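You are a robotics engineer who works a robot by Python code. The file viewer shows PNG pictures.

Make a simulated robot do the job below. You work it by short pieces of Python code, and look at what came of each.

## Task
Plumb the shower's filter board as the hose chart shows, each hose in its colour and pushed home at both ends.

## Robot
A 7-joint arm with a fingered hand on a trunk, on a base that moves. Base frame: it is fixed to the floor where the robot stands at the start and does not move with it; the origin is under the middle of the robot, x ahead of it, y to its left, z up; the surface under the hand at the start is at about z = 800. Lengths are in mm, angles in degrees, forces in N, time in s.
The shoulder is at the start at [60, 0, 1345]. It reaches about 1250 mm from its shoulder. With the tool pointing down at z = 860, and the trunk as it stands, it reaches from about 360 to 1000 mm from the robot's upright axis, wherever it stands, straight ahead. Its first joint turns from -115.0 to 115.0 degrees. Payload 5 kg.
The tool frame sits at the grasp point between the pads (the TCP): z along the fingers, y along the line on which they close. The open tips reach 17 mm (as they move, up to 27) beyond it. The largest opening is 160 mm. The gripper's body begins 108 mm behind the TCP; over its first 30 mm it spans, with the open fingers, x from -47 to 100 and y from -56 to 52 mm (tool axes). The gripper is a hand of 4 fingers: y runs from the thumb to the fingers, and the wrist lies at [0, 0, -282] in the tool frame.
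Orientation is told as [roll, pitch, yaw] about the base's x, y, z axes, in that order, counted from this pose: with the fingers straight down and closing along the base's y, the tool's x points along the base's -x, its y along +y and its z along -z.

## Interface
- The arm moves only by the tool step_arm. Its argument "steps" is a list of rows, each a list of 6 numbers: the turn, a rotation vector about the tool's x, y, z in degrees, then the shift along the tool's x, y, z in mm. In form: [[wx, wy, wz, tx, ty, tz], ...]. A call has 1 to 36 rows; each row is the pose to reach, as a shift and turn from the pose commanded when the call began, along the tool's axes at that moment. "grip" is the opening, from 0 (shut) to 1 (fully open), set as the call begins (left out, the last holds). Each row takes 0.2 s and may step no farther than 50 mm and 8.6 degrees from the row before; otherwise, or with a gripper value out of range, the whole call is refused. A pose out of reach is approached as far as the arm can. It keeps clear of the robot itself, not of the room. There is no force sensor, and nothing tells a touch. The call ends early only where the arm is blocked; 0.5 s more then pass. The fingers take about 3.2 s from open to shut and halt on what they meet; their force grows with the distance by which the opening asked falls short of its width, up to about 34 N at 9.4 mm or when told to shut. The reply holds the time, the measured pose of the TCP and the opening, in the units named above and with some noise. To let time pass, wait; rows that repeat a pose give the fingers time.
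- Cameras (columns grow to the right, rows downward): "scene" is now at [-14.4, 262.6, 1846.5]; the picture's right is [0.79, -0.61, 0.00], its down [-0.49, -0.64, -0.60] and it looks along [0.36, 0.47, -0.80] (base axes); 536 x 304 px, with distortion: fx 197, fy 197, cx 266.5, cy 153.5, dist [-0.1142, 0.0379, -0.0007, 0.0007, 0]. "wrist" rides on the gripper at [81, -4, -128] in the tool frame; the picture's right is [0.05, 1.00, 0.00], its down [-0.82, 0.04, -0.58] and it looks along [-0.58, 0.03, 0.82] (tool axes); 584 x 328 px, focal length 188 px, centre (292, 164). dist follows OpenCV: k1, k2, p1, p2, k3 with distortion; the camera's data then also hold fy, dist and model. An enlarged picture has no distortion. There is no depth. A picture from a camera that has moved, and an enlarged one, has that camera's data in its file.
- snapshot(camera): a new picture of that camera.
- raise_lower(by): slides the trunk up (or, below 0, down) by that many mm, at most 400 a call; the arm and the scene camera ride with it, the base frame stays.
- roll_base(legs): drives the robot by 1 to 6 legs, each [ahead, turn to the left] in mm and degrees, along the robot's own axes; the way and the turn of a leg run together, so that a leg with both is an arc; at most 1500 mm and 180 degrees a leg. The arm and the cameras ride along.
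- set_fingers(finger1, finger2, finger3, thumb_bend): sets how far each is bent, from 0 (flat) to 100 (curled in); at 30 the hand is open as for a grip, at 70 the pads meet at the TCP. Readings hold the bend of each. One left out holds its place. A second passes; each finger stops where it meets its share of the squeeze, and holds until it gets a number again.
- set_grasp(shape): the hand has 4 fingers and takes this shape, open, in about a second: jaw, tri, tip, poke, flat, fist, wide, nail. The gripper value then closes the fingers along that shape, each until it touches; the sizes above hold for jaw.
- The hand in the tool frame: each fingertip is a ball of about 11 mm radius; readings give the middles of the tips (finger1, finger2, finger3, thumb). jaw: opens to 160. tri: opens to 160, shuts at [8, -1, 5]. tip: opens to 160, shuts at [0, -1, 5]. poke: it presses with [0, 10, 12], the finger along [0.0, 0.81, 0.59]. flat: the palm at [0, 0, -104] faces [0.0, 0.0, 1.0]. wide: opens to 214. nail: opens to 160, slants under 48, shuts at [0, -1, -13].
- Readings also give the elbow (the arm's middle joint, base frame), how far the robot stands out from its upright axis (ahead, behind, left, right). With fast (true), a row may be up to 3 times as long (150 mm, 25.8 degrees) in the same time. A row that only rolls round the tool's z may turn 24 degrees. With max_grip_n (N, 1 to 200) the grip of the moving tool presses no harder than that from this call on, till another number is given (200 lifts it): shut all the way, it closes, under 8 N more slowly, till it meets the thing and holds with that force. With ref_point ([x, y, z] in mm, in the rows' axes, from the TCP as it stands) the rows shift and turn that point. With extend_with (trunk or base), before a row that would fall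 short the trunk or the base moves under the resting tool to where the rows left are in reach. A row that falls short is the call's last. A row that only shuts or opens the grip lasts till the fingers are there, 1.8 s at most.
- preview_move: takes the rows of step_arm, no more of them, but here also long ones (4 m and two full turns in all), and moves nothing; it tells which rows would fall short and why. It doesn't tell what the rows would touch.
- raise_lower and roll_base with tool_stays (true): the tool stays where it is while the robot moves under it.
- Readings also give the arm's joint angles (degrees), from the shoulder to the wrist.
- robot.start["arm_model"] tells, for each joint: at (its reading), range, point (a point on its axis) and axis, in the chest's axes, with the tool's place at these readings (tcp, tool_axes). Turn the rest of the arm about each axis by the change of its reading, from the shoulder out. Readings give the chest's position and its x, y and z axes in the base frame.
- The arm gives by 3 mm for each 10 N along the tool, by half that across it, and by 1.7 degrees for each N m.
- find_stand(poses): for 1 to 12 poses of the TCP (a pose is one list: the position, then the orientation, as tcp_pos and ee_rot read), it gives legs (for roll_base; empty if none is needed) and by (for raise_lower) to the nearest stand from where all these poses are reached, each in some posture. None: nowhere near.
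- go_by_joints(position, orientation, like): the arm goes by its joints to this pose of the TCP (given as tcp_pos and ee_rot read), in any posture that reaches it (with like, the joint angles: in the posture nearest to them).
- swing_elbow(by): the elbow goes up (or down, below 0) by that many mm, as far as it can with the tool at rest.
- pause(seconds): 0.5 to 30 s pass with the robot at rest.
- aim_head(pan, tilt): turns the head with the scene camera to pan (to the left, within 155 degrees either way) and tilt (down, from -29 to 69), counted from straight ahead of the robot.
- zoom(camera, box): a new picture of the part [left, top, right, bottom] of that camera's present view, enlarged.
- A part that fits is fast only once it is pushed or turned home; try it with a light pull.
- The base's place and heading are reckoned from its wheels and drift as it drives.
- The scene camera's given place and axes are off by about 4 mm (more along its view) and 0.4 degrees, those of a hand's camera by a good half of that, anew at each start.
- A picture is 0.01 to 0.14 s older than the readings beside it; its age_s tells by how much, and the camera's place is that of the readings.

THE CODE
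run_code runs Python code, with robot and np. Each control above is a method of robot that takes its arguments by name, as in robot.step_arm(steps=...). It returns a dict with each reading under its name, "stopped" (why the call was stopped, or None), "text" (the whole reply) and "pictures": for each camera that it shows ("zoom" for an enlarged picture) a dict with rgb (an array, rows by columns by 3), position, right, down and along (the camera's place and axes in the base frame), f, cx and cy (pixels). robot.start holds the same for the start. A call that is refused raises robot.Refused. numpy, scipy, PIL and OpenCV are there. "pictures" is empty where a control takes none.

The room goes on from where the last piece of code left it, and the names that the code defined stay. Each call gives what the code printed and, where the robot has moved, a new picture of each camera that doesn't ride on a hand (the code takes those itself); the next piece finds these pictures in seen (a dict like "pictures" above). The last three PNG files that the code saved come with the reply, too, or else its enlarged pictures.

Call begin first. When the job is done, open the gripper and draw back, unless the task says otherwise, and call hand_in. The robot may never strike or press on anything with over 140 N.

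Request:
begin()

```text
The code runs in /workdir/runs/start0.
clock: 0.0
tcp_pos: [473.8, 429.3, 1440.5]
ee_rot: [-0.1, -0.1, 0.0]
opening: 160.2
shape: jaw
bend: [30.0, 30.0, 30.0, 30.0]
fingertips: [[29.6, 89.6, 6.9], [0.0, 90.3, 6.6], [-29.3, 90.4, 7.1], [0.2, -92.0, 3.2]]
joint angles: [-12.7, 14.6, 40.3, 96.4, -9.9, 72.6, -35.0]
elbow: [205.5, 62.6, 1818.6]
trunk travel left (down, up): [-700.0, 290.0]
robot x, y, heading: [0.8, 1.4, 0.1]
stands out: [534.0, 310.0, 531.0, 350.0]
chest position: [0.7, 0.2, 1345.4]
chest axes: [[1.0, 0.0, 0.0], [0.0, 1.0, -0.0002], [0.0, 0.0002, 1.0]]
head pan, tilt: [52.3, 53.4]
at 0 s; pictures: scene
```

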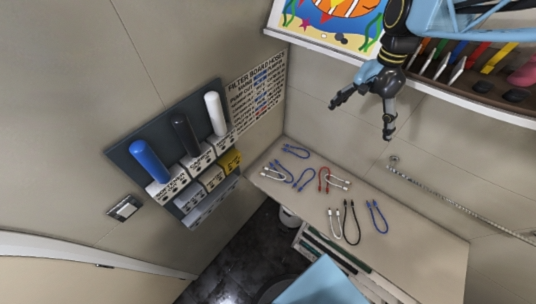

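```python
import numpy as np, cv2, json
from PIL import Image
print({k:v for k,v in robot.start.items() if k not in('pictures',)})
def save(p,name,scale=1):
    im=Image.fromarray(np.asarray(p['rgb']).astype(np.uint8))
    if scale!=1: im=im.resize((int(im.width*scale),int(im.height*scale)),Image.LANCZOS)
    im.save(name)
z=robot.zoom(camera='scene',box=[210,40,310,140]); p=z['pictures']['zoom']; print({k:v for k,v in p.items() if k!='rgb'},p['rgb'].shape); save(p,'a.png')
z=robot.zoom(camera='scene',box=[100,70,260,240]); p=z['pictures']['zoom']; save(p,'b.png')
z=robot.zoom(camera='scene',box=[240,130,420,260]); p=z['pictures']['zoom']; save(p,'c.png')
```

```text
{'stopped': None, 'text': 'clock: 0.0\ntcp_pos: [473.8, 429.3, 1440.5]\nee_rot: [-0.1, -0.1, 0.0]\nopening: 160.2\nshape: jaw\nbend: [30.0, 30.0, 30.0, 30.0]\nfingertips: [[29.6, 89.6, 6.9], [0.0, 90.3, 6.6], [-29.3, 90.4, 7.1], [0.2, -92.0, 3.2]]\njoint angles: [-12.7, 14.6, 40.3, 96.4, -9.9, 72.6, -35.0]\nelbow: [205.5, 62.6, 1818.6]\ntrunk travel left (down, up): [-700.0, 290.0]\nrobot x, y, heading: [0.8, 1.4, 0.1]\nstands out: [534.0, 310.0, 531.0, 350.0]\nchest position: [0.7, 0.2, 1345.4]\nchest axes: [[1.0, 0.0, 0.0], [0.0, 1.0, -0.0002], [0.0, 0.0002, 1.0]]\nhead pan, tilt: [52.3, 53.4]', 'clock': 0.0, 'tcp_pos': [473.8, 429.3, 1440.5], 'ee_rot': [-0.1, -0.1, 0.0], 'opening': 160.2, 'shape': 'jaw', 'bend': [30.0, 30.0, 30.0, 30.0], 'fingertips': [[29.6, 89.6, 6.9], [0.0, 90.3, 6.6], [-29.3, 90.4, 7.1], [0.2, -92.0, 3.2]], 'joint angles': [-12.7, 14.6, 40.3, 96.4, -9.9, 72.6, -35.0], 'elbow': [205.5, 62.6, 1818.6], 'trunk travel left (down, up)': [-700.0, 290.0], 'robot x, y, heading': [0.8, 1.4, 0.1], 'stands out': [534.0, 310.0, 531.0, 350.0], 'chest position': [0.7, 0.2, 1345.4], 'chest axes': [[1.0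, 0.0, 0.0], [0.0, 1.0, -0.0002], [0.0, 0.0002, 1.0]], 'head pan, tilt': [52.3, 53.4], 'arm_model': {'at': [-12.66, 14.61, 40.29, 96.43, -9.86, 72.55, -34.98], 'range': [[-112.0, 112.0], [-18.0, 155.0], [-147.0, 147.0], [2.0, 147.0], [-164.0, 164.0], [-115.0, 115.0], [-172.0, 172.0]], 'point': [[59.9, -0.3, -99.9], [59.9, -0.3, 0.1], [96.8, 8.0, 145.0], [207.7, 61.4, 474.9], [301.8, 182.9, 471.3], [473.3, 427.8, 377.6], [473.3, 427.8, 307.6]], 'axis': [[0.0, 0.0002, -1.0], [-0.2191, 0.9757, 0.0002], [0.246, 0.0551, 0.9677], [-0.7777, 0.6071, 0.1632], [0.5473, 0.7816, -0.2993], [-0.8192, 0.5736, -0.0002], [0.0005, 0.0004, -1.0]], 'slides': [False, False, False, False, False, False, False], 'tcp': [473.4, 427.9, 95.8], 'tool_axes': [[-1.0, 0.0004, -0.0005], [0.0004, 1.0, 0.0004], [0.0005, 0.0004, -1.0]]}}
{'position': array([ -14.4,  262.6, 1846.5]), 'right': array([ 7.910e-01, -6.118e-01,  1.000e-04]), 'down': array([-0.4912, -0.6351, -0.5961]), 'along': array([ 0.3648,  0.4715, -0.8029]), 'f': 574.1, 'cx': 288.2, 'cy': 345.7, 'age_s': 0.026} (306, 536, 3)
at 0 s; pictures: a.png, b.png, c.png
```

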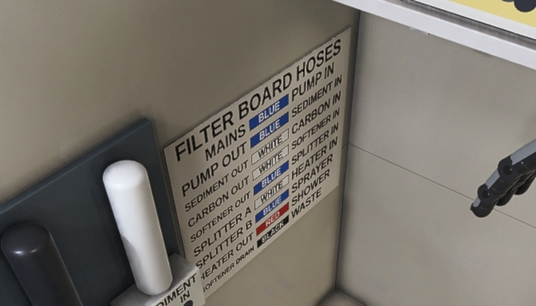

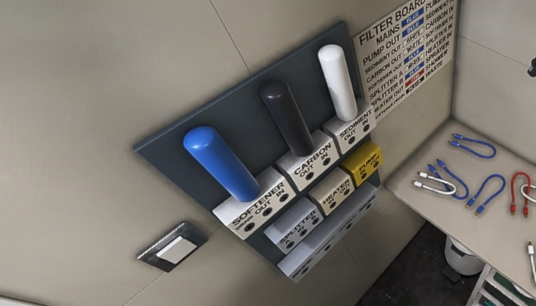

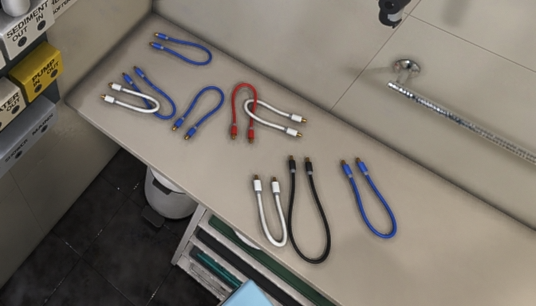

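```python
z=robot.zoom(camera='scene',box=[220,45,295,140]); p=z['pictures']['zoom']; print({k:v for k,v in p.items() if k!='rgb'},p['rgb'].shape); save(p,'a.png',2)
z=robot.zoom(camera='scene',box=[140,125,250,235]); p=z['pictures']['zoom']; save(p,'b.png',2)
z=robot.snapshot(camera='wrist'); p=z['pictures']['wrist']; save(p,'c.png',2); print({k:v for k,v in p.items() if k!='rgb'})
print(z['text'])
```

```text
{'position': array([ -14.4,  262.6, 1846.5]), 'right': array([ 7.910e-01, -6.118e-01,  1.000e-04]), 'down': array([-0.4912, -0.6351, -0.5961]), 'along': array([ 0.3648,  0.4715, -0.8029]), 'f': 608.0, 'cx': 297.2, 'cy': 348.0, 'age_s': 0.026} (306, 536, 3)
{'position': array([ 394. ,  424.2, 1568.2]), 'right': array([-5.080e-02,  9.987e-01,  9.000e-04]), 'down': array([0.8144, 0.0409, 0.5789]), 'along': array([ 0.5781,  0.0301, -0.8154]), 'f': 188.0, 'cx': 292.0, 'cy': 164.0, 'age_s': 0.043}
taken
at 0 s; pictures: a.png, b.png, c.png
```

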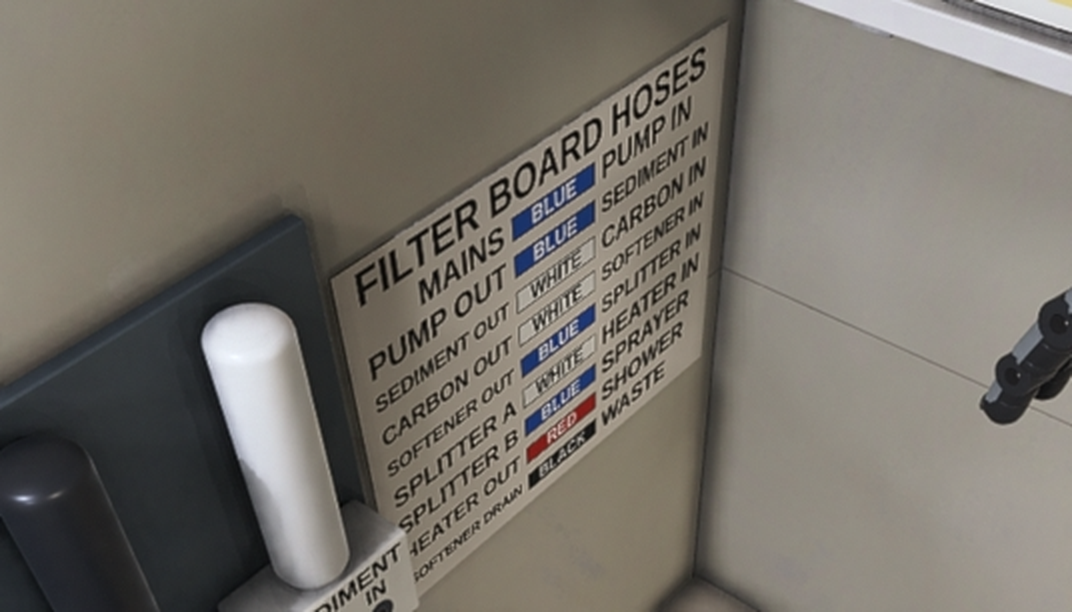

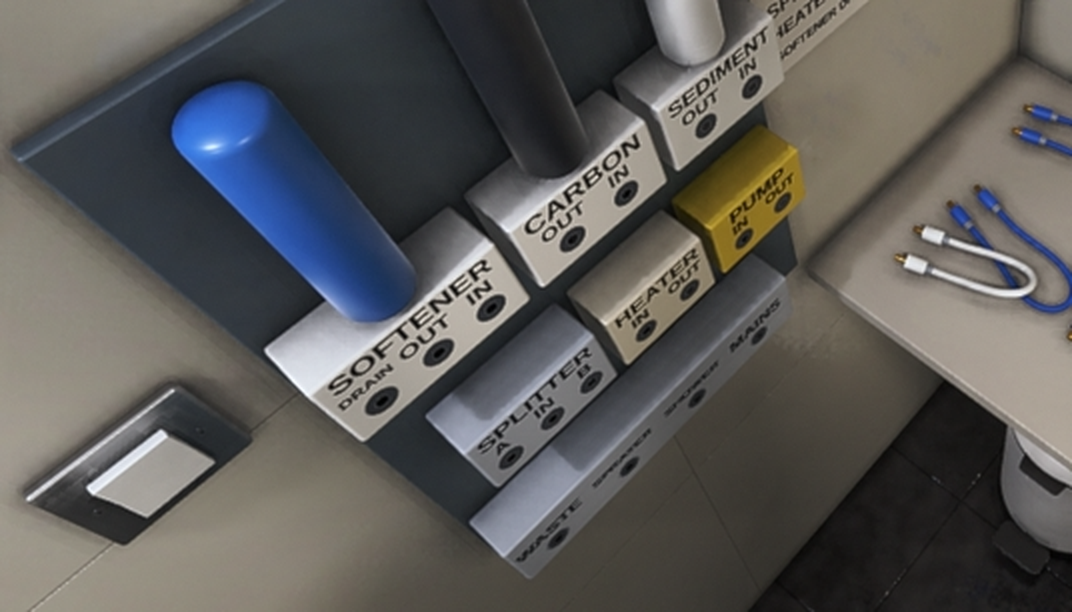

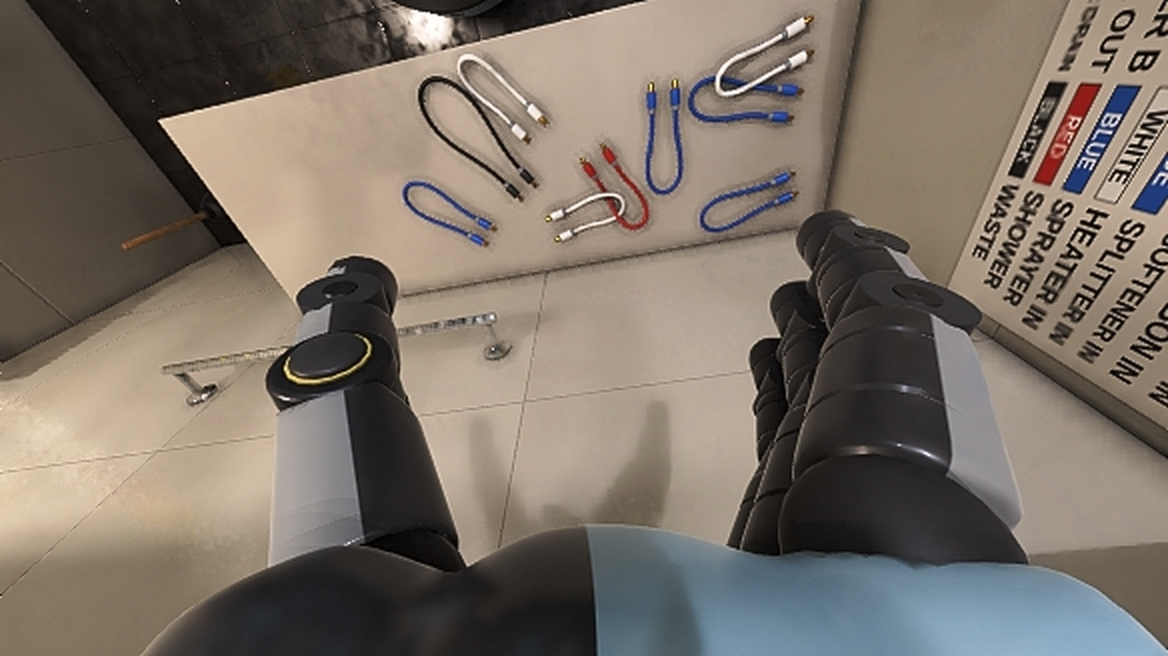

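```python
from scipy.spatial.transform import Rotation as Rot
import pickle, time
def ray(p,u,v):
    f=p['f']; fy=p.get('fy',f)
    if p.get('dist') is not None:
        K=np.array([[f,0,p['cx']],[0,fy,p['cy']],[0,0,1.]])
        xy=cv2.undistortPointsIter(np.array([[[u,v]]],float),K,np.array(p['dist'],float),None,None,(cv2.TERM_CRITERIA_COUNT|cv2.TERM_CRITERIA_EPS,50,1e-9))[0,0]
    else: xy=[(u-p['cx'])/f,(v-p['cy'])/fy]
    d=xy[0]*np.array(p['right'])+xy[1]*np.array(p['down'])+np.array(p['along'])
    return np.array(p['position'],float), d/np.linalg.norm(d)
def proj(p,X):
    X=np.atleast_2d(np.array(X,float))-np.array(p['position'])
    c=np.stack([X@np.array(p['right']),X@np.array(p['down']),X@np.array(p['along'])],1)
    f=p['f']; fy=p.get('fy',f)
    if p.get('dist') is not None:
        K=np.array([[f,0,p['cx']],[0,fy,p['cy']],[0,0,1.]])
        return cv2.projectPoints(c,np.zeros(3),np.zeros(3),K,np.array(p['dist'],float))[0][:,0]
    return np.stack([p['cx']+f*c[:,0]/c[:,2],p['cy']+fy*c[:,1]/c[:,2]],1)
def hitz(p,u,v,z):
    o,d=ray(p,u,v); return o+d*(z-o[2])/d[2]
def hitpl(p,u,v,P0,n):
    o,d=ray(p,u,v); n=np.array(n,float); return o+d*((np.array(P0)-o)@n)/(d@n)
def tri(obs):
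    A=np.zeros((3,3));b=np.zeros(3);R=[]
    for p,u,v in obs:
        o,d=ray(p,u,v);M=np.eye(3)-np.outer(d,d);A+=M;b+=M@o;R.append((o,M))
    X=np.linalg.solve(A,b)
    return X,[float(np.linalg.norm(M@(X-o))) for o,M in R]
def info(p): return {k:(np.round(v,3).tolist() if isinstance(v,np.ndarray) else v) for k,v in p.items() if k!='rgb'}
np.set_printoptions(precision=1,suppress=True)
S0=robot.start['pictures']['scene']; W0=p
print(info(S0))
ims=[]
views={}
for pan,tilt in [(100,45),(0,50),(-70,50),(155,50)]:
    r=robot.aim_head(pan=pan,tilt=tilt); q=r['pictures']['scene']; views[(pan,tilt)]=q; ims.append(q['rgb']); print(info(q))
Image.fromarray(np.vstack([np.hstack(ims[:2]),np.hstack(ims[2:])]).astype(np.uint8)).resize((1608,912),Image.LANCZOS).save('a.png')
```

```text
{'position': [-14.4, 262.6, 1846.5], 'right': [0.791, -0.612, 0.0], 'down': [-0.491, -0.635, -0.596], 'along': [0.365, 0.472, -0.803], 'f': 197.0, 'cx': 266.5, 'cy': 153.5, 'fy': 197.0, 'dist': [-0.114, 0.038, -0.001, 0.001, 0.0], 'model': 'radial', 'age_s': 0.026}
Traceback (most recent call last):
  File "code3", line 37, in <module>
    r=robot.aim_head(pan=pan,tilt=tilt); q=r['pictures']['scene']; views[(pan,tilt)]=q; ims.append(q['rgb']); print(info(q))
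                                           ~~~~~~~~~~~~~^^^^^^^^^
KeyError: 'scene'
at 2 s; pictures: scene
```

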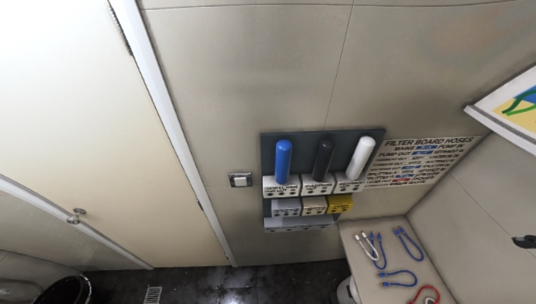

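```python
def snap(c='scene'): return robot.snapshot(camera=c)['pictures'][c]
def zoom(c,box): return robot.zoom(camera=c,box=[float(b) for b in box])['pictures']['zoom']
ims=[]
for pan,tilt in [(100,45),(0,50),(-70,50),(155,60)]:
    r=robot.aim_head(pan=pan,tilt=tilt); q=snap(); views[(pan,tilt)]=q; ims.append(q['rgb']); print(info(q))
Image.fromarray(np.vstack([np.hstack(ims[:2]),np.hstack(ims[2:])]).astype(np.uint8)).resize((1608,912),Image.LANCZOS).save('a.png')
```

```text
{'position': [-74.2, 284.5, 1857.9], 'right': [0.985, 0.174, -0.0], 'down': [0.123, -0.698, -0.706], 'along': [-0.123, 0.695, -0.708], 'f': 197.0, 'cx': 266.5, 'cy': 153.5, 'fy': 197.0, 'dist': [-0.114, 0.038, -0.001, 0.001, 0.0], 'model': 'radial', 'age_s': 0.019}
{'position': [17.9, 203.7, 1851.1], 'right': [0.001, -1.0, 0.0], 'down': [-0.766, -0.001, -0.643], 'along': [0.643, 0.0, -0.766], 'f': 197.0, 'cx': 266.5, 'cy': 153.5, 'fy': 197.0, 'dist': [-0.114, 0.038, -0.001, 0.001, 0.0], 'model': 'radial', 'age_s': 0.045}
{'position': [-33.4, 130.5, 1851.0], 'right': [-0.94, -0.342, 0.0], 'down': [-0.262, 0.72, -0.643], 'along': [0.22, -0.604, -0.766], 'f': 197.0, 'cx': 266.5, 'cy': 153.5, 'fy': 197.0, 'dist': [-0.114, 0.038, -0.001, 0.001, 0.0], 'model': 'radial', 'age_s': 0.021}
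{'position': [-120.7, 232.5, 1838.3], 'right': [0.429, 0.903, -0.0], 'down': [0.782, -0.372, -0.5], 'along': [-0.452, 0.215, -0.866], 'f': 197.0, 'cx': 266.5, 'cy': 153.5, 'fy': 197.0, 'dist': [-0.114, 0.038, -0.001, 0.001, 0.0], 'model': 'radial', 'age_s': 0.03}
at 10 s; pictures: scene, a.png
```

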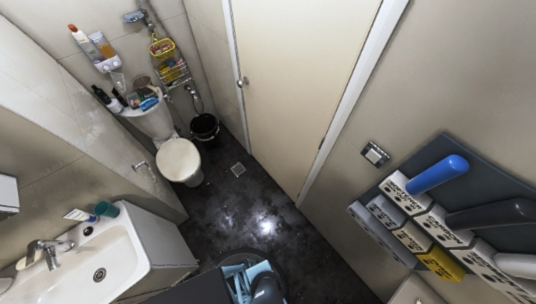

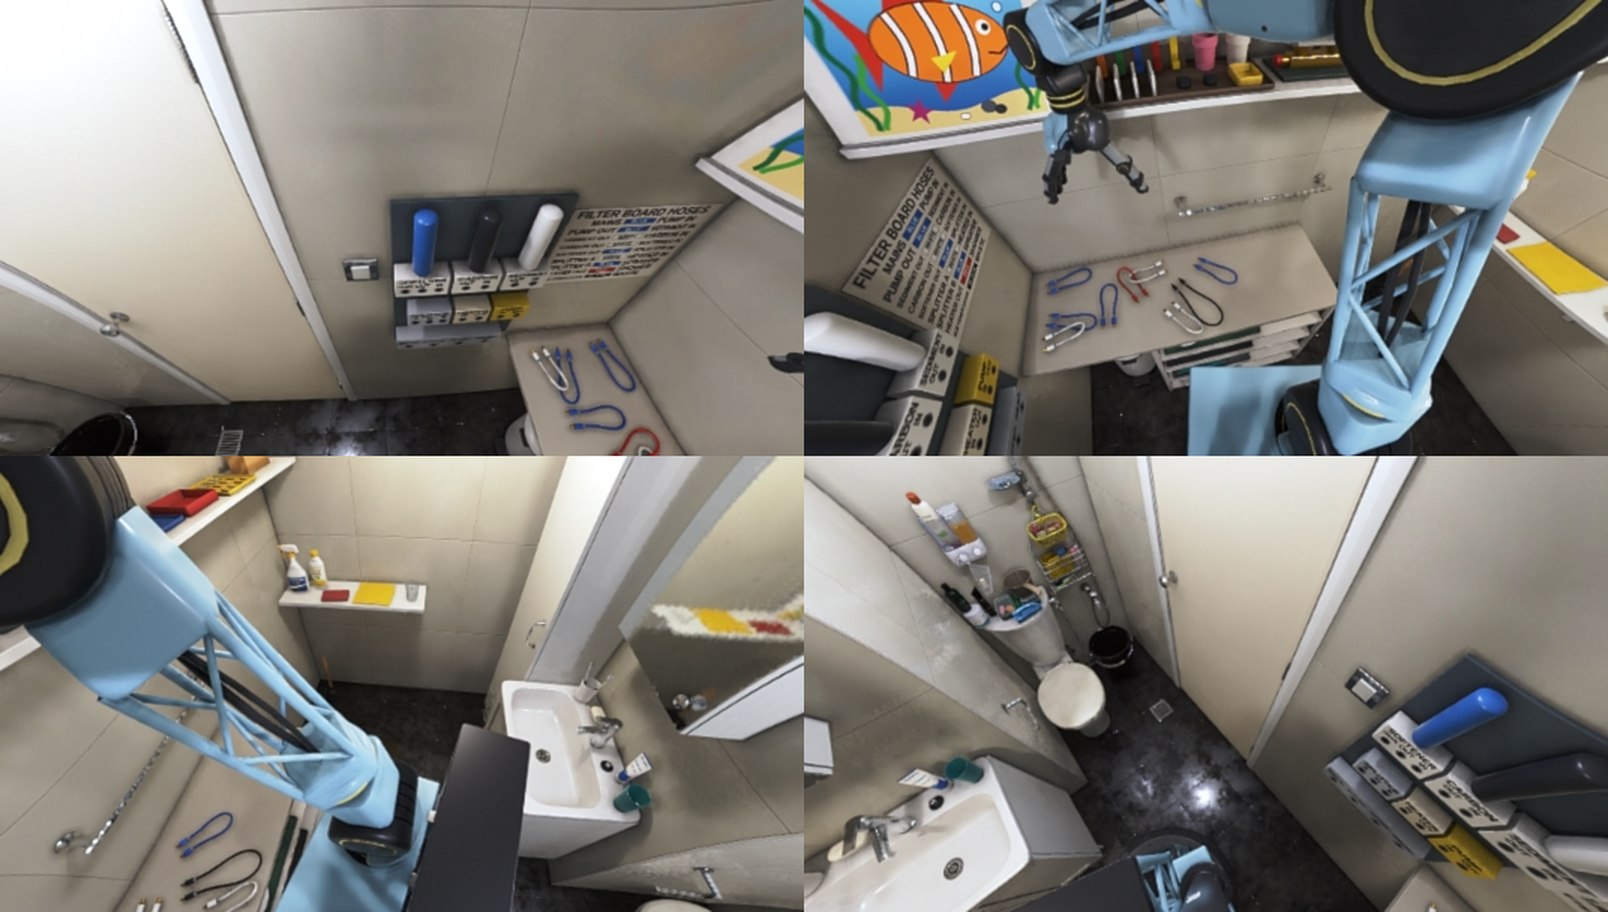

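```python
for n,uv in dict(backleft=(284,134),frontleft=(243,173),backright=(470,243),w1=(272,175),blue=(376,216),blk=(350,222)).items():
    print(n,hitz(S0,*uv,800))
q=views[(0,50)]
for n,uv in dict(backleft=((1033-804)/1.5,273/1.5),frontleft=((1024-804)/1.5,376/1.5),backright=((1297-804)/1.5,224/1.5)).items():
    print(n,hitz(q,*uv,800))
q=views[(100,45)]
for uv in [(330,401),(500,391),(130,406)]: print('floor',hitz(q,uv[0]/1.5,uv[1]/1.5,0))
q=views[(155,60)]
for uv in [(1250,768),(1183,690),(1130,640),(1370,880),(1085,785)]: print('floor',hitz(q,(uv[0]-804)/1.5,(uv[1]-456)/1.5,0))
for uv in [(1030,860),(985,757)]: print('basin',hitz(q,(uv[0]-804)/1.5,(uv[1]-456)/1.5,850))
q=views[(-70,50)]
for uv in [(503,683),(520,830),(640,815)]: print('basin',hitz(q,(uv[0])/1.5,(uv[1]-456)/1.5,850))
robot.aim_head(pan=85,tilt=50)
B1=zoom('scene',[170,100,350,230]); save(B1,'a.png',2); print(info(B1))
```

```text
backleft [666.4 938.  800. ]
frontleft [254.3 847.3 800. ]
backright [ 949.3 -246.3  800. ]
w1 [387.3 726.7 800. ]
blue [676.9 163.8 800. ]
blk [535.5 237.  800. ]
backleft [660.2 937.  800. ]
frontleft [245.6 821.8 800. ]
backright [ 940.1 -241.7  800. ]
floor [-551.6  662.3    0. ]
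floor [421.9 886.2   0. ]
floor [-1709.4   387.9     0. ]
floor [-421.8  695.6   -0. ]
floor [-1115.2   541.      0. ]
floor [-1717.5   339.2     0. ]
floor [422.2 983.5   0. ]
floor [-758.  -278.2    0. ]
basin [-312.  -261.9  850. ]
basin [-708.3 -358.1  850. ]
basin [-178.7 -836.3  850. ]
basin [-319.9 -220.4  850. ]
basin [-716.5 -397.9  850. ]
{'position': [-53.2, 281.2, 1851.1], 'right': [0.996, -0.086, 0.0], 'down': [-0.066, -0.763, -0.643], 'along': [0.056, 0.641, -0.766], 'f': 445.6, 'cx': 284.1, 'cy': 125.2, 'age_s': 0.04}
at 12 s; pictures: scene, a.png
```

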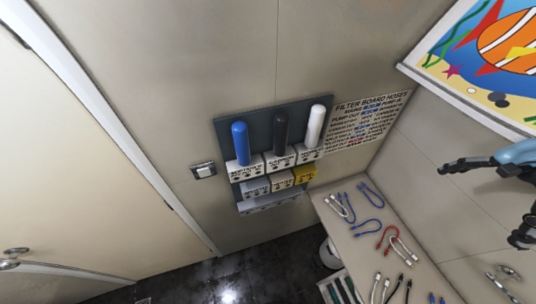

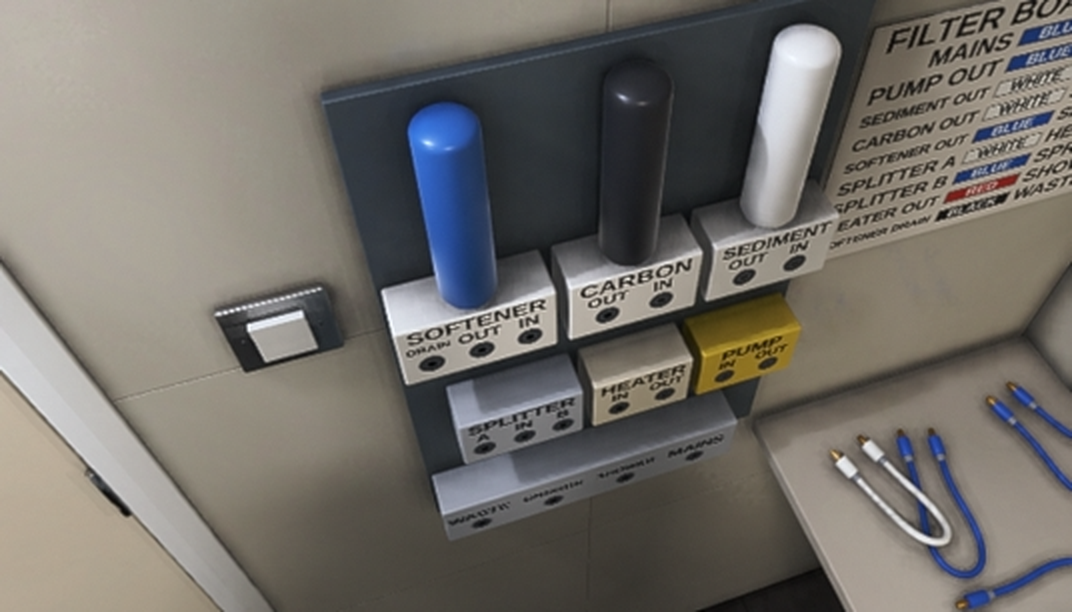

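```python
ang=np.radians(13.3); U=np.array([np.cos(ang),np.sin(ang),0]); V=np.array([-np.sin(ang),np.cos(ang),0]); Z=np.array([0,0,1.])
def uvz(X): X=np.array(X); return np.stack([X@U,X@V,X@Z],-1)
def xyz(u,v,z): return u*U+v*V+z*Z
print('shelf corner',uvz(hitpl(S0,264,31,V*765,V)))
print('shelf corner',uvz(tri([(S0,264,31),(views[(0,50)],(843-804)/1.5,152/1.5),(views[(100,45)],697/1.5,160/1.5)])[0]))
S1=snap()
r=robot.raise_lower(by=-300); print(r['text'])
robot.aim_head(pan=85,tilt=40)
S2=snap(); save(S2,'a.png',2)
W1=snap('wrist'); save(W1,'b.png',2)
```

```text
shelf corner [ 656.7  765.  1550.4]
shelf corner [ 698.9  801.7 1530.8]
clock: 16.1
tcp_pos: [473.3, 428.6, 1140.2]
ee_rot: [-0.1, -0.1, 0.0]
opening: 160.2
shape: jaw
bend: [30.0, 30.0, 30.0, 30.0]
fingertips: [[29.6, 89.6, 6.9], [0.0, 90.3, 6.6], [-29.3, 90.4, 7.1], [0.2, -92.0, 3.2]]
joint angles: [-12.7, 14.6, 40.2, 96.5, -9.9, 72.4, -35.0]
elbow: [207.8, 62.3, 1524.1]
trunk travel left (down, up): [-400.0, 590.0]
robot x, y, heading: [0.8, 1.4, 0.1]
stands out: [535.0, 310.0, 531.0, 350.0]
chest position: [-0.7, 0.7, 1048.1]
chest axes: [[1.0, 0.0, -0.0001], [0.0, 1.0, -0.0003], [0.0001, 0.0003, 1.0]]
head pan, tilt: [85.0, 50.0]
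at 17 s; pictures: scene, a.png, b.png
```

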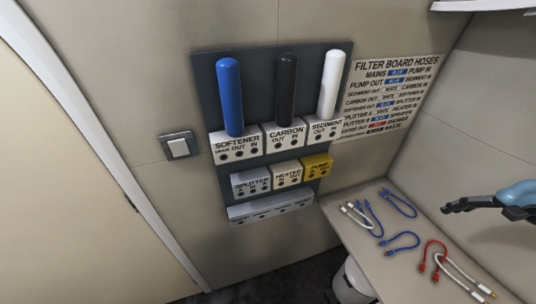

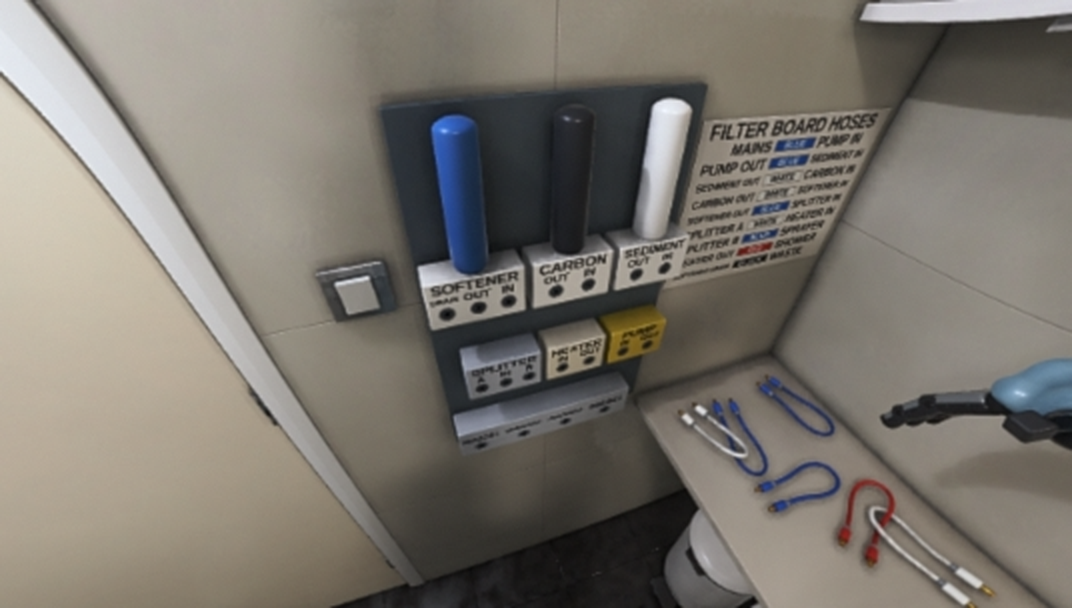

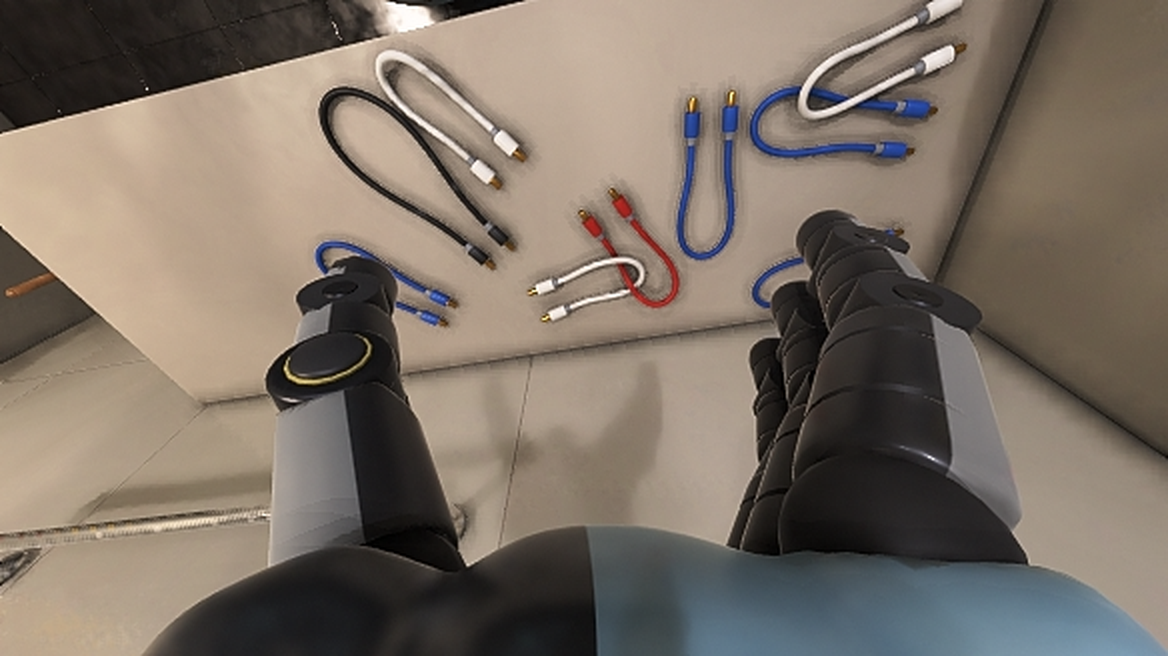

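```python
B2=zoom('scene',[200,110,350,232]); save(B2,'a.png',2); print(info(B2))
p=zoom('wrist',[330,30,430,86]); save(p,'b.png',2); print(info(p))
p=zoom('wrist',[200,50,300,110]); save(p,'c.png',2); print(info(p))
```

```text
{'position': [-52.5, 289.3, 1567.1], 'right': [0.996, -0.086, 0.0], 'down': [-0.056, -0.64, -0.766], 'along': [0.066, 0.764, -0.642], 'f': 478.7, 'cx': 246.1, 'cy': 108.1, 'age_s': 0.042}
{'position': [391.6, 424.0, 1268.9], 'right': [-0.051, 0.999, 0.001], 'down': [0.815, 0.041, 0.578], 'along': [0.577, 0.03, -0.816], 'f': 1097.9, 'cx': -221.9, 'cy': 783.0, 'age_s': 0.025}
{'position': [391.6, 424.0, 1268.9], 'right': [-0.051, 0.999, 0.001], 'down': [0.815, 0.041, 0.578], 'along': [0.577, 0.03, -0.816], 'f': 1027.8, 'cx': 521.6, 'cy': 623.2, 'age_s': 0.025}
at 17 s; pictures: a.png, b.png, c.png
```

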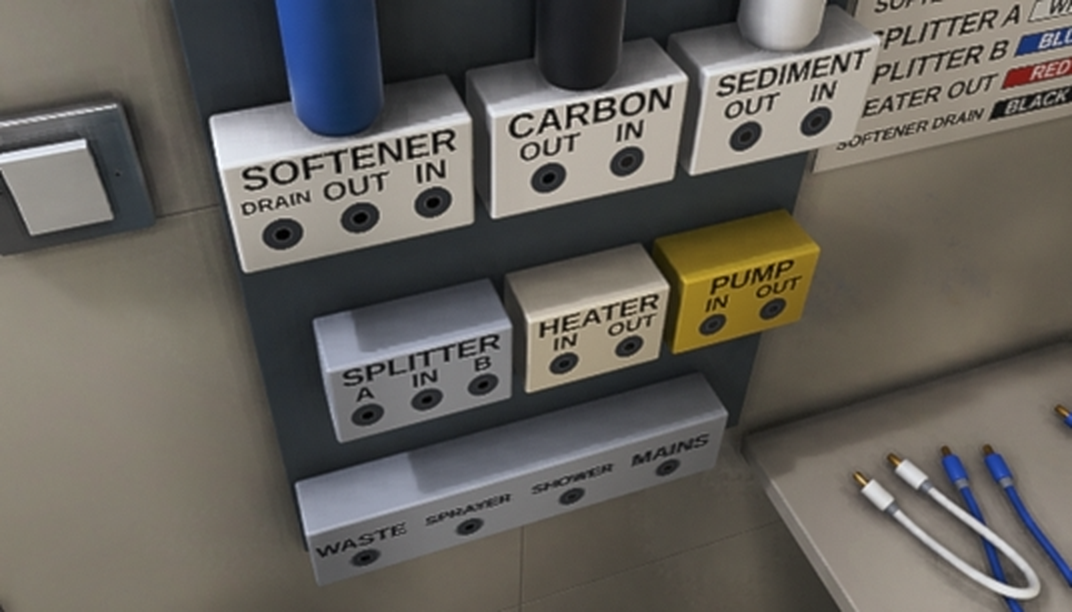

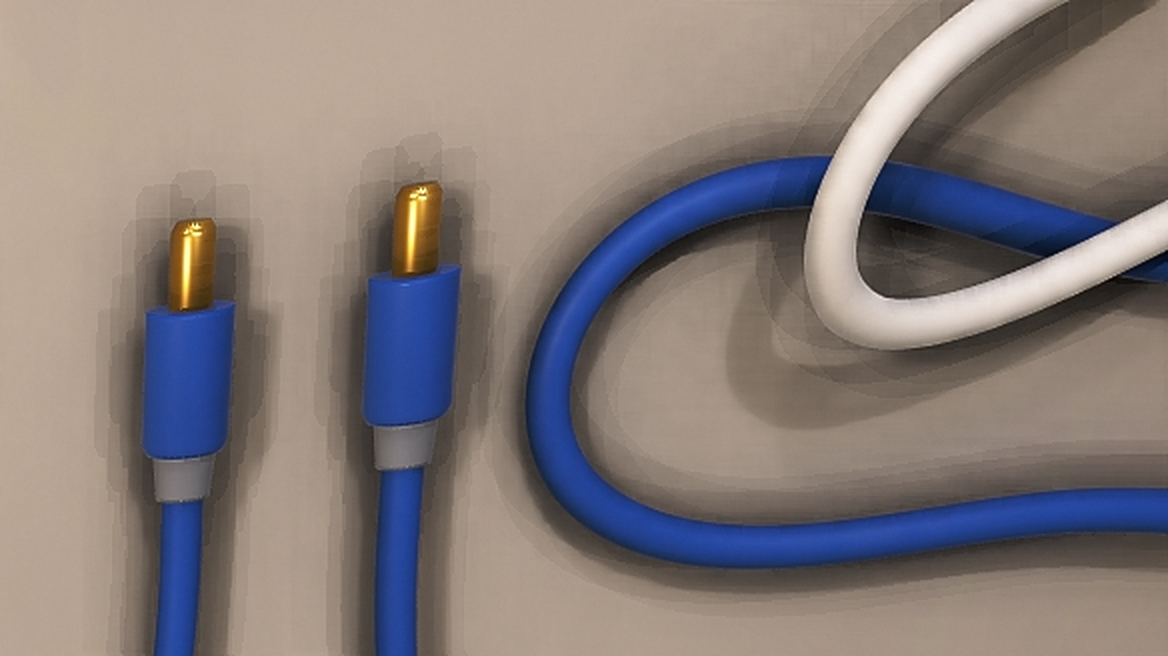

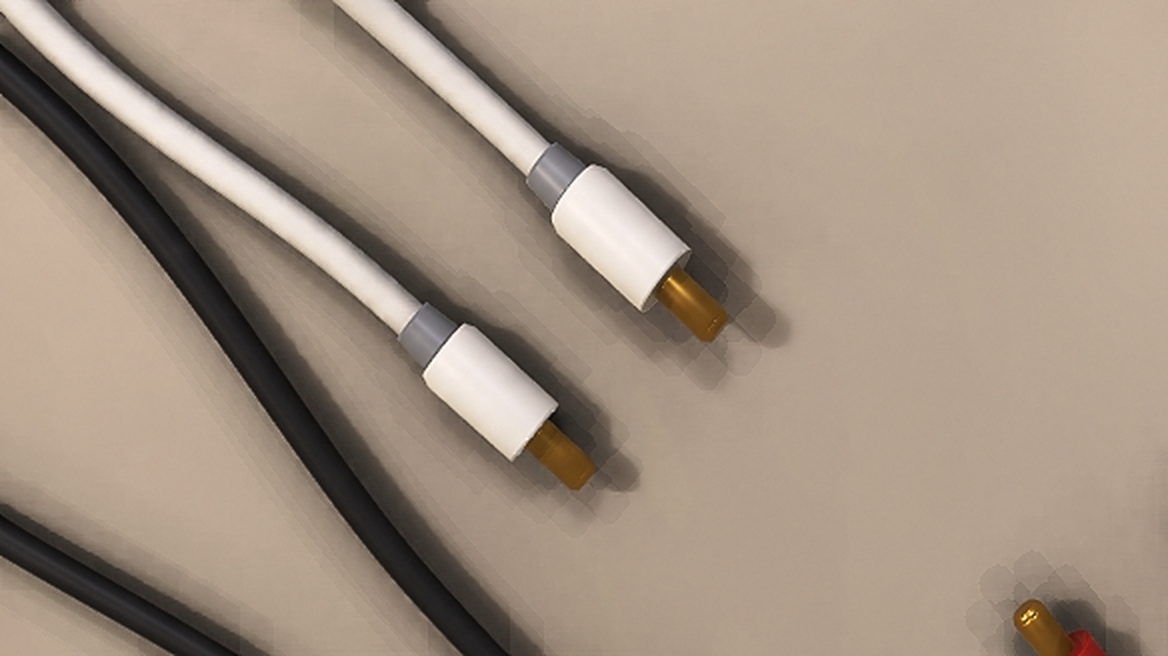

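```python
names=['SOFT_DRAIN','SOFT_OUT','SOFT_IN','CARB_OUT','CARB_IN','SED_OUT','SED_IN','SPL_A','SPL_IN','SPL_B','HEAT_IN','HEAT_OUT','PUMP_IN','PUMP_OUT','WASTE','SPRAYER','SHOWER','MAINS']
p1=[(432,363),(482,349),(530,336),(607,314),(661,299),(744,277),(794,262),(485,448),(525,436),(563,424),(619,408),(665,394),(725,376),(768,363),(482,523),(554,499),(626,477),(694,456)]
p2=[(282,233),(359,217),(433,201),(548,177),(626,160),(745,135),(816,120),(367,413),(426,398),(483,384),(563,363),(629,346),(712,324),(772,309),(365,557),(469,526),(571,496),(667,467)]
SK={}
def h(a): return ((a[0]+.5)/2-.5,(a[1]+.5)/2-.5)
for n,a,b in zip(names,p1,p2):
    X,e=tri([(B1,*h(a)),(B2,*h(b))]); SK[n]=X; print(n,X,uvz(X),np.round(e,1))
pairs=[('MAINS','PUMP_IN','blue'),('PUMP_OUT','SED_IN','blue'),('SED_OUT','CARB_IN','white'),('CARB_OUT','SOFT_IN','white'),('SOFT_OUT','SPL_IN','blue'),('SPL_A','HEAT_IN','white'),('SPL_B','SPRAYER','blue'),('HEAT_OUT','SHOWER','red'),('SOFT_DRAIN','WASTE','black')]
for a,b,c in pairs: print(a,b,c,np.linalg.norm(SK[a]-SK[b]))
print('table pt',tri([(W0,*h((676,80))),(W1,*h((733,91)))]),tri([(W0,*h((548,122))),(W1,*h((523,158)))]))
# top-down ortho
def ortho(p,u0,u1,v0,v1,z,s=2):
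    uu,vv=np.meshgrid(np.arange(u1,u0,-1/s),np.arange(v1,v0,-1/s),indexing='ij')
    X=uu[...,None]*U+vv[...,None]*V+z*Z
    q=proj(p,X.reshape(-1,3)).reshape(uu.shape+(2,)).astype(np.float32)
    return cv2.remap(np.asarray(p['rgb']).astype(np.uint8),q[...,0],q[...,1],cv2.INTER_CUBIC)
robot.aim_head(pan=40,tilt=60)
T1=zoom('scene',[160,60,400,200]); save(T1,'b.png',2)
Image.fromarray(ortho(W1,400,900,0,800,806,1.5)).save('a.png')
```

```text
SOFT_DRAIN [-132.5  695.3 1222.4] [  31.   707.2 1222.4] [0.9 0.9]
SOFT_OUT [ -90.8  706.4 1221.5] [  74.2  708.3 1221.5] [0.9 0.9]
SOFT_IN [ -49.2  715.3 1222.8] [ 116.7  707.5 1222.8] [0.5 0.5]
CARB_OUT [  19.2  733.7 1221.4] [ 187.5  709.6 1221.4] [0.3 0.3]
CARB_IN [  68.3  745.4 1222.1] [ 237.9  709.7 1222.1] [0.4 0.4]
SED_OUT [ 145.9  761.7 1224.3] [ 317.2  707.7 1224.3] [0.2 0.2]
SED_IN [ 195.6  775.3 1223.5] [ 368.8  709.5 1223.5] [0.2 0.2]
SPL_A [-100.3  702.5 1053.9] [  64.   706.8 1053.9] [0.9 0.9]
SPL_IN [ -60.5  713.4 1052. ] [ 105.3  708.2 1052. ] [1. 1.]
SPL_B [ -20.9  726.1 1047.4] [ 146.7  711.5 1047.4] [0.5 0.5]
HEAT_IN [  37.3  738.2 1049.8] [ 206.2  709.9 1049.8] [0.7 0.7]
HEAT_OUT [  87.2  751.  1048.9] [ 257.7  710.8 1048.9] [0.4 0.4]
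PUMP_IN [ 153.3  767.5 1048.5] [ 325.8  711.6 1048.5] [0.6 0.6]
PUMP_OUT [ 202.8  780.1 1047.4] [ 376.8  712.5 1047.4] [0.3 0.3]
WASTE [-116.5  701.8  878.3] [ 48.  709.7 878.3] [1. 1.]
SPRAYER [-32.8 728.5 867.6] [135.7 716.5 867.6] [1.1 1.1]
SHOWER [ 54.4 747.9 869.6] [225.  715.4 869.6] [1. 1.]
MAINS [138.4 763.6 878.2] [310.4 711.3 878.2] [0.4 0.4]
MAINS PUMP_IN blue 170.9899905445353
PUMP_OUT SED_IN blue 176.2864110942091
SED_OUT CARB_IN white 79.35261512873683
CARB_OUT SOFT_IN white 70.84196112875328
SOFT_OUT SPL_IN blue 172.31689592348815
SPL_A HEAT_IN white 142.30874303024515
SPL_B SPRAYER blue 180.1201084890834
HEAT_OUT SHOWER red 182.28590447855052
SOFT_DRAIN WASTE black 344.4906912931794
table pt (array([410.1, 582.5, 798.7]), [1.5498003044271103, 1.5498003044271333]) (array([480.7, 364.3, 831.9]), [2.432174030496835, 2.4321740304967743])
at 19 s; pictures: scene, b.png, a.png
```

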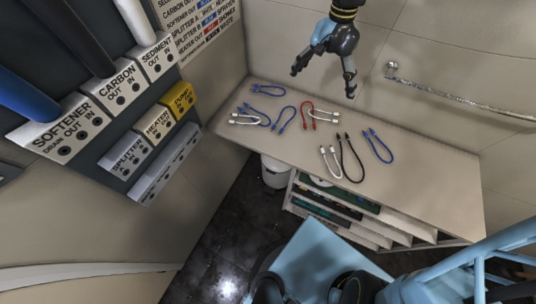

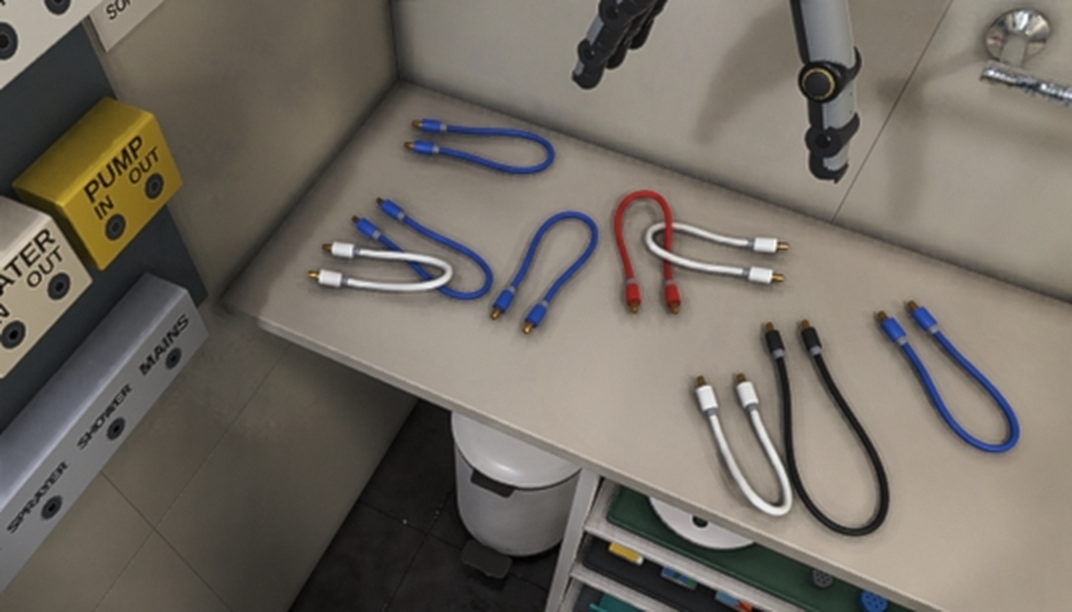

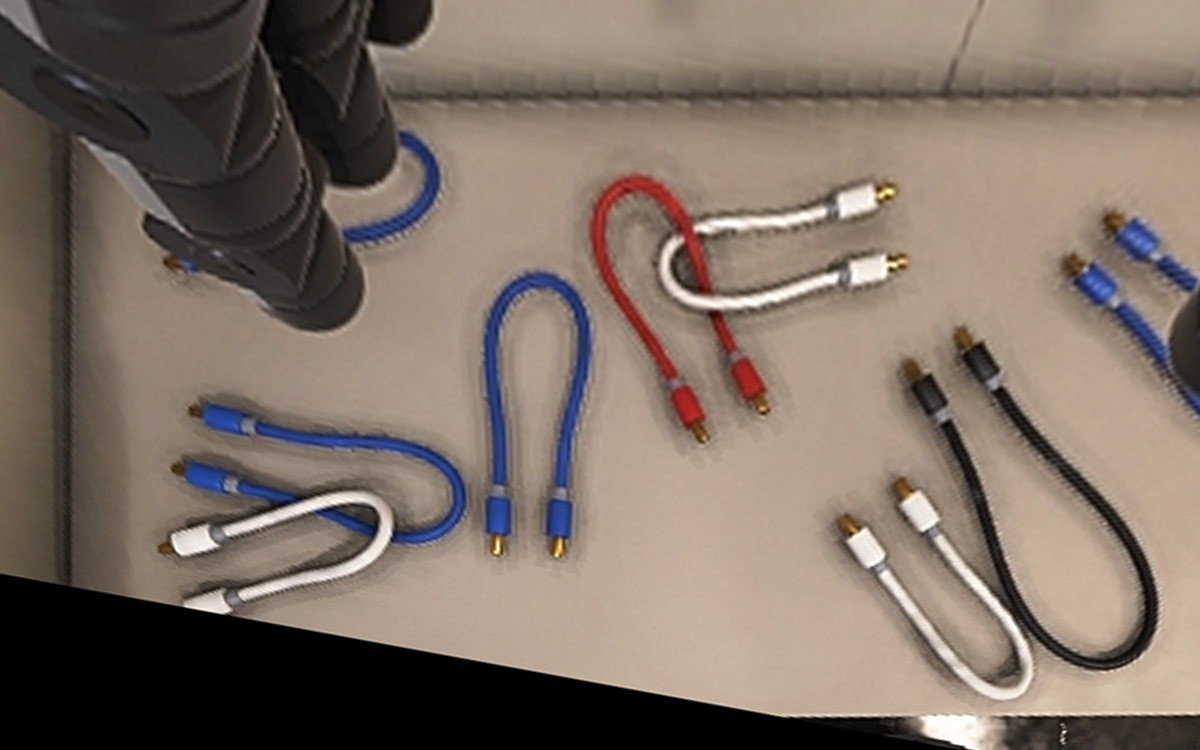

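```python
R0=np.diag([-1.,1,-1])
def Rof(rpy): return Rot.from_euler('xyz',rpy,degrees=True).as_matrix()@R0
def rpyof(R): return Rot.from_matrix(R@R0.T).as_euler('xyz',degrees=True)
ims=[]
robot.aim_head(pan=25,tilt=35)
for sh in ['tip','nail','tri','jaw']:
    r=robot.set_grasp(shape=sh); print(sh,r['fingertips'],r['bend'],r['opening'])
    for g in [0.25,0.11]:
        r=robot.step_arm(steps=[[0]*6]*2,grip=g); r=robot.pause(seconds=1.5); print(g,r['fingertips'],r['bend'],r['opening'])
    s=snap(); c=proj(s,np.array(r['tcp_pos'])+[0,0,70])[0]
    p=zoom('scene',[c[0]-60,c[1]-45,c[0]+60,c[1]+45]); w=snap('wrist')
    ims.append(np.hstack([p['rgb'],w['rgb'][:306]]))
Image.fromarray(np.vstack(ims).astype(np.uint8)).save('a.png')
print(r['text'])
```

```text
tip [[30.2, 118.4, -9.0], [0.0, 90.3, 6.6], [-30.0, 118.0, -9.5], [0.1, -92.6, 4.6]] [6.0, 30.0, 6.0, 26.0] 160.2
0.25 [[30.2, 120.2, -10.9], [0.1, 30.5, 5.4], [-30.1, 120.5, -10.5], [-1.3, -32.9, 3.6]] [4.0, 60.0, 4.0, 60.0] 39.6
0.11 [[30.3, 124.9, -14.6], [-0.4, 19.1, 5.7], [-29.5, 124.6, -15.5], [-0.3, -22.4, 4.2]] [2.0, 66.0, 2.0, 65.0] 18.3
nail [[30.3, 124.9, -14.6], [-0.2, 89.5, 7.2], [-29.5, 124.6, -15.5], [-0.2, -87.6, 6.4]] [2.0, 31.0, 2.0, 32.0] 159.2
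0.25 [[30.1, 123.7, -14.6], [0.0, 29.5, -12.1], [-30.1, 124.0, -15.6], [1.1, -32.5, -13.9]] [2.0, 65.0, 2.0, 50.0] 38.6
0.11 [[29.7, 123.5, -13.7], [0.3, 19.0, -10.8], [-30.2, 124.0, -13.9], [-0.5, -21.6, -13.6]] [1.0, 71.0, 1.0, 56.0] 17.6
tri [[30.4, 94.3, 6.0], [-0.1, 88.9, 7.4], [-30.2, 124.0, -13.9], [0.5, -89.6, 5.0]] [27.0, 31.0, 1.0, 31.0] 159.7
0.25 [[30.7, 29.7, 5.4], [-0.6, 29.9, 6.0], [-30.4, 125.3, -14.9], [-0.3, -33.0, 4.2]] [60.0, 60.0, 1.0, 60.0] 40.1
0.11 [[30.8, 18.9, 6.2], [-0.1, 18.5, 6.3], [-30.0, 124.1, -15.0], [-0.4, -21.1, 4.0]] [66.0, 66.0, 2.0, 66.0] 17.9
jaw [[29.8, 84.7, 7.8], [0.6, 85.7, 8.8], [-29.5, 90.7, 5.8], [1.0, -89.3, 6.6]] [33.0, 32.0, 29.0, 31.0] 159.1
0.25 [[30.0, 29.8, 5.5], [-0.2, 31.2, 7.2], [-30.5, 29.9, 5.9], [0.4, -32.9, 3.9]] [60.0, 60.0, 60.0, 60.0] 39.4
0.11 [[30.5, 20.7, 5.2], [0.4, 20.1, 6.5], [-30.5, 19.8, 7.3], [0.2, -20.7, 3.8]] [65.0, 65.0, 66.0, 66.0] 16.9
clock: 54.6
tcp_pos: [473.4, 428.6, 1139.8]
ee_rot: [-0.1, -0.1, 0.0]
opening: 16.9
shape: jaw
bend: [65.0, 65.0, 66.0, 66.0]
fingertips: [[30.5, 20.7, 5.2], [0.4, 20.1, 6.5], [-30.5, 19.8, 7.3], [0.2, -20.7, 3.8]]
joint angles: [-12.7, 14.6, 40.2, 96.6, -9.9, 72.4, -35.0]
elbow: [207.8, 62.3, 1524.1]
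trunk travel left (down, up): [-400.0, 590.0]
robot x, y, heading: [0.8, 1.4, 0.1]
stands out: [535.0, 310.0, 498.0, 350.0]
chest position: [-0.7, 0.6, 1048.1]
chest axes: [[1.0, 0.0, -0.0001], [0.0, 1.0, -0.0002], [0.0001, 0.0002, 1.0]]
head pan, tilt: [25.1, 35.1]
at 55 s; pictures: scene, a.png
```

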